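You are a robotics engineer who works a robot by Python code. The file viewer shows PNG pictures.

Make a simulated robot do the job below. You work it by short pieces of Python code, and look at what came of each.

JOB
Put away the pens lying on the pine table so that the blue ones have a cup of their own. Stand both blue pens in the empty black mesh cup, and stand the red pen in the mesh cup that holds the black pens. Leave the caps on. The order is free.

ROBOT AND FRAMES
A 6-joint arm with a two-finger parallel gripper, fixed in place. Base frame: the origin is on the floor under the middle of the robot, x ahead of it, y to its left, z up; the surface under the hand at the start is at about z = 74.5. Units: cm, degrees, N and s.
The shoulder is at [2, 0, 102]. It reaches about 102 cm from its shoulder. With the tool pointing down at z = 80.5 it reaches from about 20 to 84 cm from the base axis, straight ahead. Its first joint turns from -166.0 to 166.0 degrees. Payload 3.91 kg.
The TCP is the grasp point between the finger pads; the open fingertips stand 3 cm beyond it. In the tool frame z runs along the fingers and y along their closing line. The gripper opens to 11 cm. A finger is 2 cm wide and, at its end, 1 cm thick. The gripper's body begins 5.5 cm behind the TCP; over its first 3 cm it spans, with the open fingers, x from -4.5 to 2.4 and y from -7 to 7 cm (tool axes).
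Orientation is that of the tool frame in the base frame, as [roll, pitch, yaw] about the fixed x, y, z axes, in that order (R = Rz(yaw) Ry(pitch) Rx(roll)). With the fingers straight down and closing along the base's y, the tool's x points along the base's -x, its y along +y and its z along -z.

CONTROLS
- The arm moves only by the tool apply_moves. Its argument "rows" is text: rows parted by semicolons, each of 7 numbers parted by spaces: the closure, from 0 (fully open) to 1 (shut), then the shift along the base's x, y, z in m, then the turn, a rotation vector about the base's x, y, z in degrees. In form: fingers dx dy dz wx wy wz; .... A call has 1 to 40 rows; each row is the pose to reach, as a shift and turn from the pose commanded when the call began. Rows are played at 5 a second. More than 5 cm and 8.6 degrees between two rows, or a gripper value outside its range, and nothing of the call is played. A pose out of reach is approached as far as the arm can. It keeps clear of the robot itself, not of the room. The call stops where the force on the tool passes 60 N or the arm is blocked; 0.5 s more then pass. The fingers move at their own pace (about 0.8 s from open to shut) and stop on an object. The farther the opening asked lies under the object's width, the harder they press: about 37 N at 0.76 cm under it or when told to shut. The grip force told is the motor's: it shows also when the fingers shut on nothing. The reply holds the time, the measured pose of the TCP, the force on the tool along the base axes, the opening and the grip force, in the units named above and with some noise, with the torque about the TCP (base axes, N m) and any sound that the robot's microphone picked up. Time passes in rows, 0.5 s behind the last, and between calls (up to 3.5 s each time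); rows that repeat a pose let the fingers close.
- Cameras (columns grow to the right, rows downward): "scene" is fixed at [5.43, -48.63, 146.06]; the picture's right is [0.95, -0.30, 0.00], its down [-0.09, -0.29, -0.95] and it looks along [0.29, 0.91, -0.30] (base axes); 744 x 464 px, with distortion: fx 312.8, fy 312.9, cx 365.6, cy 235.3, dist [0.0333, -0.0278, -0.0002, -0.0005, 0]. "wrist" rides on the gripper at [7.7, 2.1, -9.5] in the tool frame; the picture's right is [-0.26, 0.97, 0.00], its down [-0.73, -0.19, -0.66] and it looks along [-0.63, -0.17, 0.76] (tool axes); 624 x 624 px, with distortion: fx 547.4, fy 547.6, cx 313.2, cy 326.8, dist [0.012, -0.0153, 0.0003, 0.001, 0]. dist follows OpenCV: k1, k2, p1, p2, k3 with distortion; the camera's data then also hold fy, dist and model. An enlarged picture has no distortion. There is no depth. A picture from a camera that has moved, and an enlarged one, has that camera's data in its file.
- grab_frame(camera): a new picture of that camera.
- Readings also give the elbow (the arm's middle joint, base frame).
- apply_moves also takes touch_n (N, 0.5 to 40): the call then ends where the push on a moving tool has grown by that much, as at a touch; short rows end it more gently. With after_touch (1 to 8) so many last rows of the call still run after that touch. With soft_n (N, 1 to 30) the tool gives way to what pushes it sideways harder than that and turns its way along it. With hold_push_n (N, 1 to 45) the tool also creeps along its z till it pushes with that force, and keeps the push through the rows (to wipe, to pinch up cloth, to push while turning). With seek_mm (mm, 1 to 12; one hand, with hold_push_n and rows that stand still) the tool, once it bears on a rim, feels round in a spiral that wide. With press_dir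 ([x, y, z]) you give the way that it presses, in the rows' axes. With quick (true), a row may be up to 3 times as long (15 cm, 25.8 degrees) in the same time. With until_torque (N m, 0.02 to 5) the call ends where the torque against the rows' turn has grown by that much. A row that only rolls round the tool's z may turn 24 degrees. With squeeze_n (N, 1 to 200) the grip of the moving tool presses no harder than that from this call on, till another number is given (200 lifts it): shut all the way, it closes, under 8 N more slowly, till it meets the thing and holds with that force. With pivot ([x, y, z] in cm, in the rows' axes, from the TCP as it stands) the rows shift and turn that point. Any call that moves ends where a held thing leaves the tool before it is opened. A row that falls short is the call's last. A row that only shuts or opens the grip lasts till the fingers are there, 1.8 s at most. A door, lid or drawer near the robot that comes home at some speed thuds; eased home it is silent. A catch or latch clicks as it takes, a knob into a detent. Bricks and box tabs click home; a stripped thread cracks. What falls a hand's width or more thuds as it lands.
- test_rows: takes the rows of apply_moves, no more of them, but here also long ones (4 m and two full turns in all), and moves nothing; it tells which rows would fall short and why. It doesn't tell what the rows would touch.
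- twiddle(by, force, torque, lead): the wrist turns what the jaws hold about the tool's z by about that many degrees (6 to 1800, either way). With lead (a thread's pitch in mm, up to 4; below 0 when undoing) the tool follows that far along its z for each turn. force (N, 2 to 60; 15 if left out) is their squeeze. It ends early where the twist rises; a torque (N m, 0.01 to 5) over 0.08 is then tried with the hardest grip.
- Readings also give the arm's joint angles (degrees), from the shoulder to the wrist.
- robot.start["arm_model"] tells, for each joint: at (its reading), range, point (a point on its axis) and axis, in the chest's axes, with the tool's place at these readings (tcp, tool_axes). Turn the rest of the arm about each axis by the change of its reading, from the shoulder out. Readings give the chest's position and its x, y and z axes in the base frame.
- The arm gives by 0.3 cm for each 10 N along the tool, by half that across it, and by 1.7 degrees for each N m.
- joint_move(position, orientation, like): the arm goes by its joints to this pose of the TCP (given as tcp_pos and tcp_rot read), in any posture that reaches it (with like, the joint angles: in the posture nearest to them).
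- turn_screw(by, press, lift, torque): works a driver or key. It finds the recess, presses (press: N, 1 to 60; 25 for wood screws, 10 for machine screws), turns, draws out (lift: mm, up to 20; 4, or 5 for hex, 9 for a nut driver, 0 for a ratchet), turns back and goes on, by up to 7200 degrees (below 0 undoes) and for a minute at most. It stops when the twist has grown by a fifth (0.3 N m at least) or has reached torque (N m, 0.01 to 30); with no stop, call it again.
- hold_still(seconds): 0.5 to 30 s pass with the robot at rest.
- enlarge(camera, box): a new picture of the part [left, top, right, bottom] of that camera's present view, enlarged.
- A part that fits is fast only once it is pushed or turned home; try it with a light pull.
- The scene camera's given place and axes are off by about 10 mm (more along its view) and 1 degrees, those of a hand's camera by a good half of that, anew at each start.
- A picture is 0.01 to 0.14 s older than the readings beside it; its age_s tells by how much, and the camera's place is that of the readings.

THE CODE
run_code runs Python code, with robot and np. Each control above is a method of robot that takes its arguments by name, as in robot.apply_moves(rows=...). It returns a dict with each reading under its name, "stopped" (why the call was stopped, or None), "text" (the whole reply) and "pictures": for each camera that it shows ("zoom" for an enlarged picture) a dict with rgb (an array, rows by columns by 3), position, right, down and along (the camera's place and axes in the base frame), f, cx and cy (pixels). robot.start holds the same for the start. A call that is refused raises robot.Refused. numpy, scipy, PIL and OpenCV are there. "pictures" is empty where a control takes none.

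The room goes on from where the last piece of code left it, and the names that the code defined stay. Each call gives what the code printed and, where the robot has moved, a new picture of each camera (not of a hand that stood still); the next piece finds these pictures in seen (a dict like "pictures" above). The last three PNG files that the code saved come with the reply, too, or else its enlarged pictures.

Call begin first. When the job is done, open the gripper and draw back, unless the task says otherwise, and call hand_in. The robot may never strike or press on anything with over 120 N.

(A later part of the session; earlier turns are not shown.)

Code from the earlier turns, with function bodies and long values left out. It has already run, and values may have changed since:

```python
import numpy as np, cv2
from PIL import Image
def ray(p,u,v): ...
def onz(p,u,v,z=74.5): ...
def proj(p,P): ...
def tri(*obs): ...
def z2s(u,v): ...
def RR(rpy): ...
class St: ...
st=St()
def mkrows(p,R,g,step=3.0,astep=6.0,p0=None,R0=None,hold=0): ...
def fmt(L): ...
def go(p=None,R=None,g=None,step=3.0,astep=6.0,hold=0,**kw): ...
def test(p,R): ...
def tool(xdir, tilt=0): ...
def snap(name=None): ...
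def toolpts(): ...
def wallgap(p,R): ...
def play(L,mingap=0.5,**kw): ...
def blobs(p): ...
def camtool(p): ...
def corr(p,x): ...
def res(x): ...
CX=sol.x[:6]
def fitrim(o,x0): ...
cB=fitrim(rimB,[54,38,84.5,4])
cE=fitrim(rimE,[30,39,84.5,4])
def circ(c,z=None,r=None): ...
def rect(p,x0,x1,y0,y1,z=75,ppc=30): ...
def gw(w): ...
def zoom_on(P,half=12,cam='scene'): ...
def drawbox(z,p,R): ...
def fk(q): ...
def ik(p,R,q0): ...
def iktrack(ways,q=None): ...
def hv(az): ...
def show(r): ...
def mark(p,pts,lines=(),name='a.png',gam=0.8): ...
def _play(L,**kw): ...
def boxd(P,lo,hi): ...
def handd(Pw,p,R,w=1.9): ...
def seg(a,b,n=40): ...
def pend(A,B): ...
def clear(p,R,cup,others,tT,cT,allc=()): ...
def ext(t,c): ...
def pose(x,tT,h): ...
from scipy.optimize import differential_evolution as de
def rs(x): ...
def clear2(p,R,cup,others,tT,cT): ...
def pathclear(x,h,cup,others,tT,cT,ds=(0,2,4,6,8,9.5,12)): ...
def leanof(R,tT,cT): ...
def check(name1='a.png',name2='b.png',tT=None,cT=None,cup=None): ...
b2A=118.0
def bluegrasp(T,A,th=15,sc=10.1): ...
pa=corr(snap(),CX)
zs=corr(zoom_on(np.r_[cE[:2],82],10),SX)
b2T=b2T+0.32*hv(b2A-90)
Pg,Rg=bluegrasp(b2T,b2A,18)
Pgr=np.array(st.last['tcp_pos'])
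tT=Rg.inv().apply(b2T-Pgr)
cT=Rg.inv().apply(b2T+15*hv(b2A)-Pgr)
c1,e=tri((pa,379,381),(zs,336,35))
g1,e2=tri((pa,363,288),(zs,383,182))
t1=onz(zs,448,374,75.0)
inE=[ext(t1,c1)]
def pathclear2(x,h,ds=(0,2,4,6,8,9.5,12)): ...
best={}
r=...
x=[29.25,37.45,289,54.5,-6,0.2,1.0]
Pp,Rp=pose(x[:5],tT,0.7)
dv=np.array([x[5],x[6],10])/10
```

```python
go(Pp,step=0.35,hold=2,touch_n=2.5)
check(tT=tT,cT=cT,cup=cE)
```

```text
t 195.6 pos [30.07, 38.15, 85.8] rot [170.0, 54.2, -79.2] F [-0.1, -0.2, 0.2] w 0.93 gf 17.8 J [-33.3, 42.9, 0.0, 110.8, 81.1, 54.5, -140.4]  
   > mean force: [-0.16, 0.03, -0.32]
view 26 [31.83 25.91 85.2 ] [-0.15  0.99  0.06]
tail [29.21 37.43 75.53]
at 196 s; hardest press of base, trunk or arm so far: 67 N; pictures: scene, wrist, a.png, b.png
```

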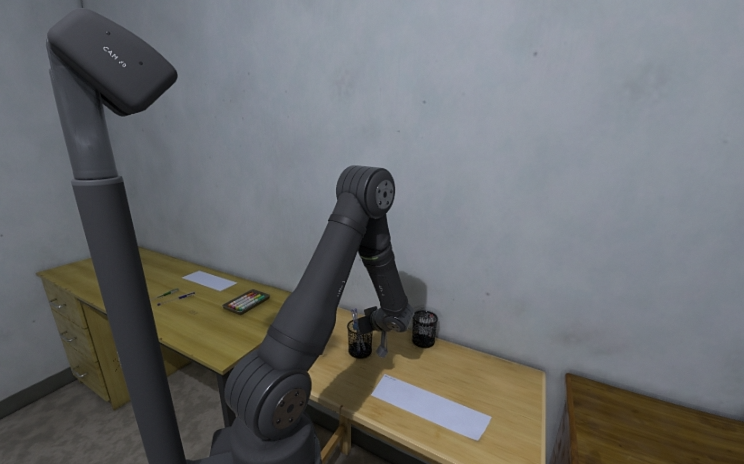

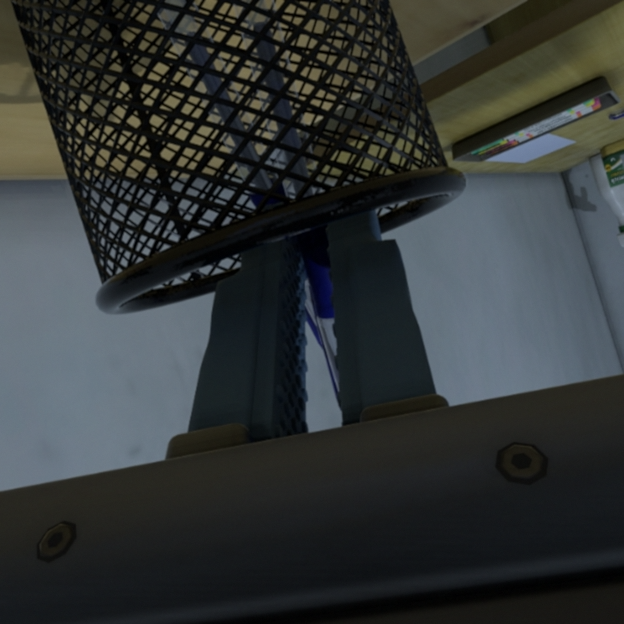

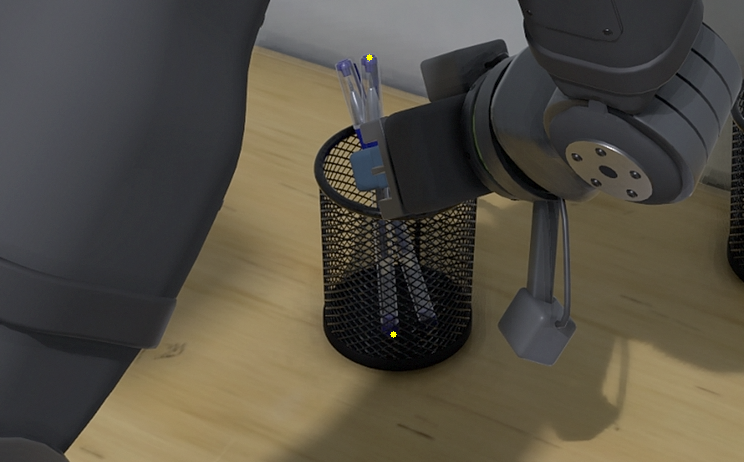

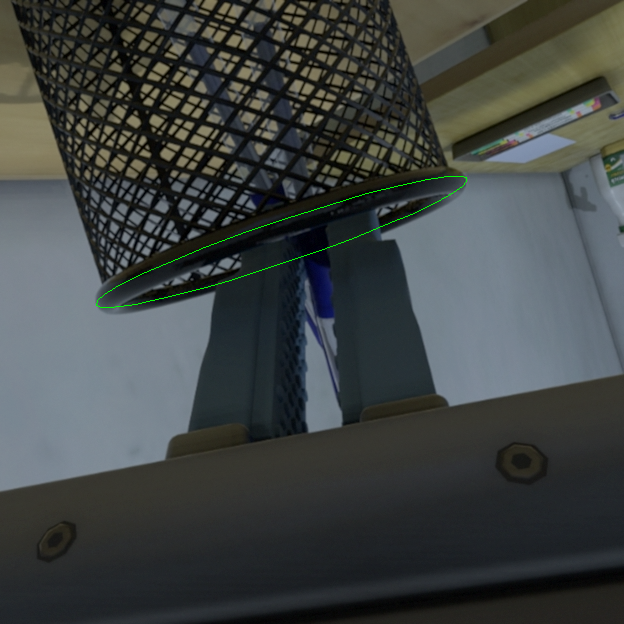

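```python
go(g=gw(1.9),hold=6)
back=-Rp.apply([0,0,1])
go(st.p+back*2+[0,0,2],step=0.4,touch_n=3)
go(st.p+back*4+[0,0,8],step=1.2)
go([36,30,106],tool(260,0),step=2,astep=4)
go([33,33,112],tool(215,-8),g=0.0,step=2,astep=5,hold=4)
show(robot.hold_still(seconds=3))
p=corr(snap(),CX); mark(p,[],[circ(cE),circ(cB)],name='a.png')
Image.fromarray(zoom_on(np.r_[cE[:2],82],10)['rgb']).save('b.png')
Image.fromarray(robot.enlarge(camera='scene',box=[320,280,540,450])['pictures']['zoom']['rgb']).save('c.png')
```

```text
t 197.6 pos [30.07, 38.15, 85.81] rot [170.0, 54.2, -79.2] F [-0.1, 0.9, 0.2] w 1.95 gf 0.0 J [-33.3, 42.9, 0.0, 110.8, 81.1, 54.5, -140.4]  
   > mean force: [-0.06, -0.11, 0.07]
t 199.9 pos [30.71, 36.64, 89.05] rot [170.1, 54.2, -79.2] F [-0.5, -0.6, -0.2] w 1.95 gf 0.0 J [-31.0, 38.2, 0.0, 111.5, 76.6, 56.3, -136.0]  
t 202.4 pos [32.17, 33.71, 99.36] rot [170.2, 54.1, -79.0] F [0.2, -0.4, -0.2] w 1.95 gf 0.0 J [-26.5, 24.6, 0.0, 110.2, 65.3, 63.8, -120.8]  
t 206.0 pos [36.14, 29.9, 106.04] rot [179.9, -0.1, -100.2] F [-0.4, 0.1, 0.3] w 1.95 gf 0.1 J [-41.3, 16.2, 0.0, 94.0, 0.0, 69.9, -38.6]  
t 208.9 pos [32.96, 32.9, 112.01] rot [-179.9, -7.8, -145.3] F [-0.1, 0.0, -0.1] w 11.01 gf 0.1 J [-46.1, 16.8, 0.0, 84.4, 1.4, 86.4, 11.1]  
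   > mean force: [0.24, 0.23, 0.23]
t 211.9 pos [32.96, 32.9, 112.01] rot [-179.9, -7.8, -145.3] F [-0.9, -1.1, -0.3] w 11.01 gf 0.1 J [-46.1, 16.8, 0.0, 84.4, 1.4, 86.4, 11.1]  
   > mean force: [-0.12, 0.06, -0.02]
view 27 [ 26.42  30.92 122.59] [ 0.53  0.16 -0.83]
at 212 s; hardest press of base, trunk or arm so far: 67 N; pictures: scene, wrist, a.png, b.png, c.png
```

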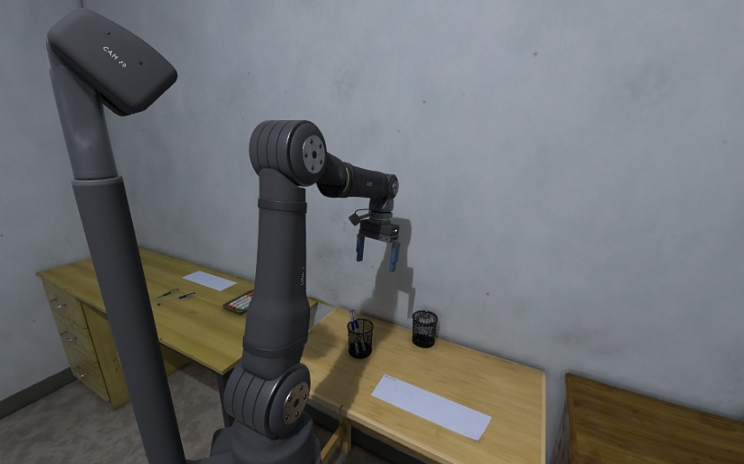

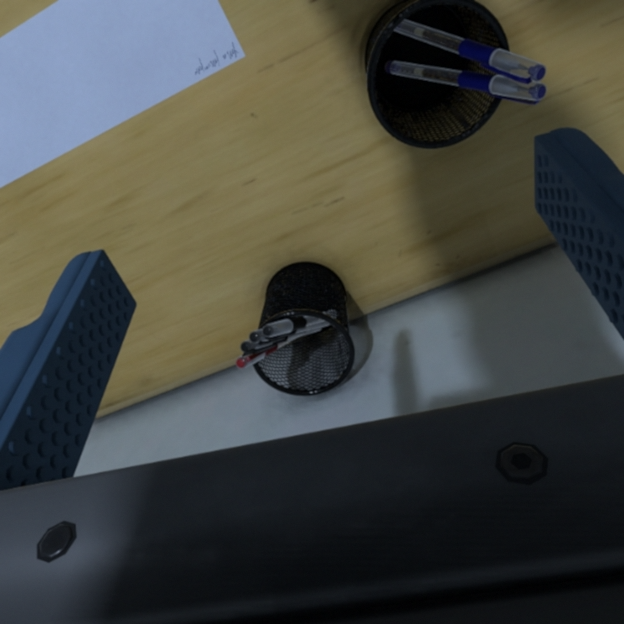

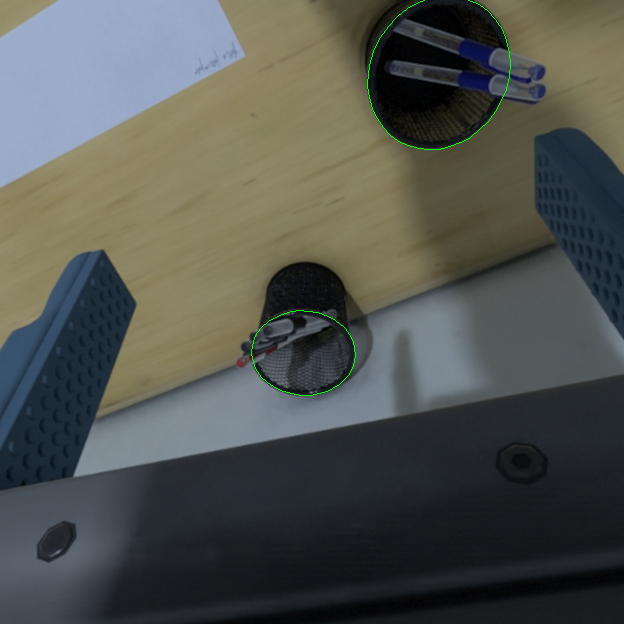

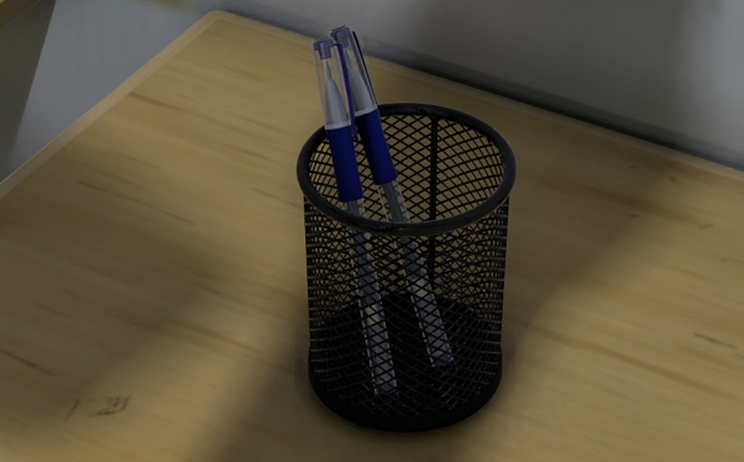

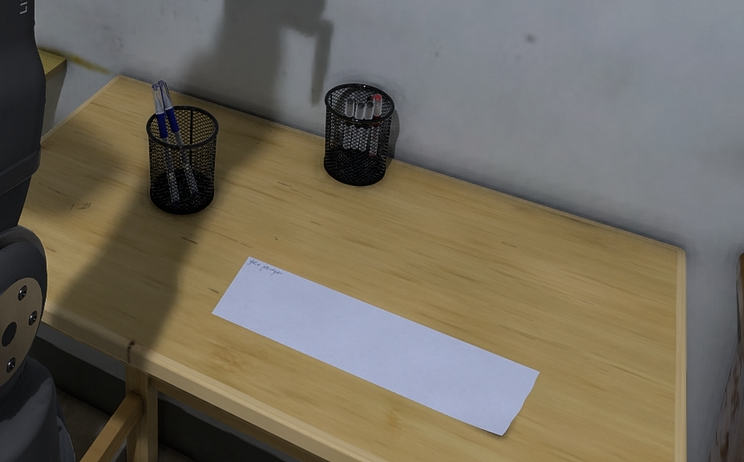

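Request:
hand_in()

```text
Handed in.
```

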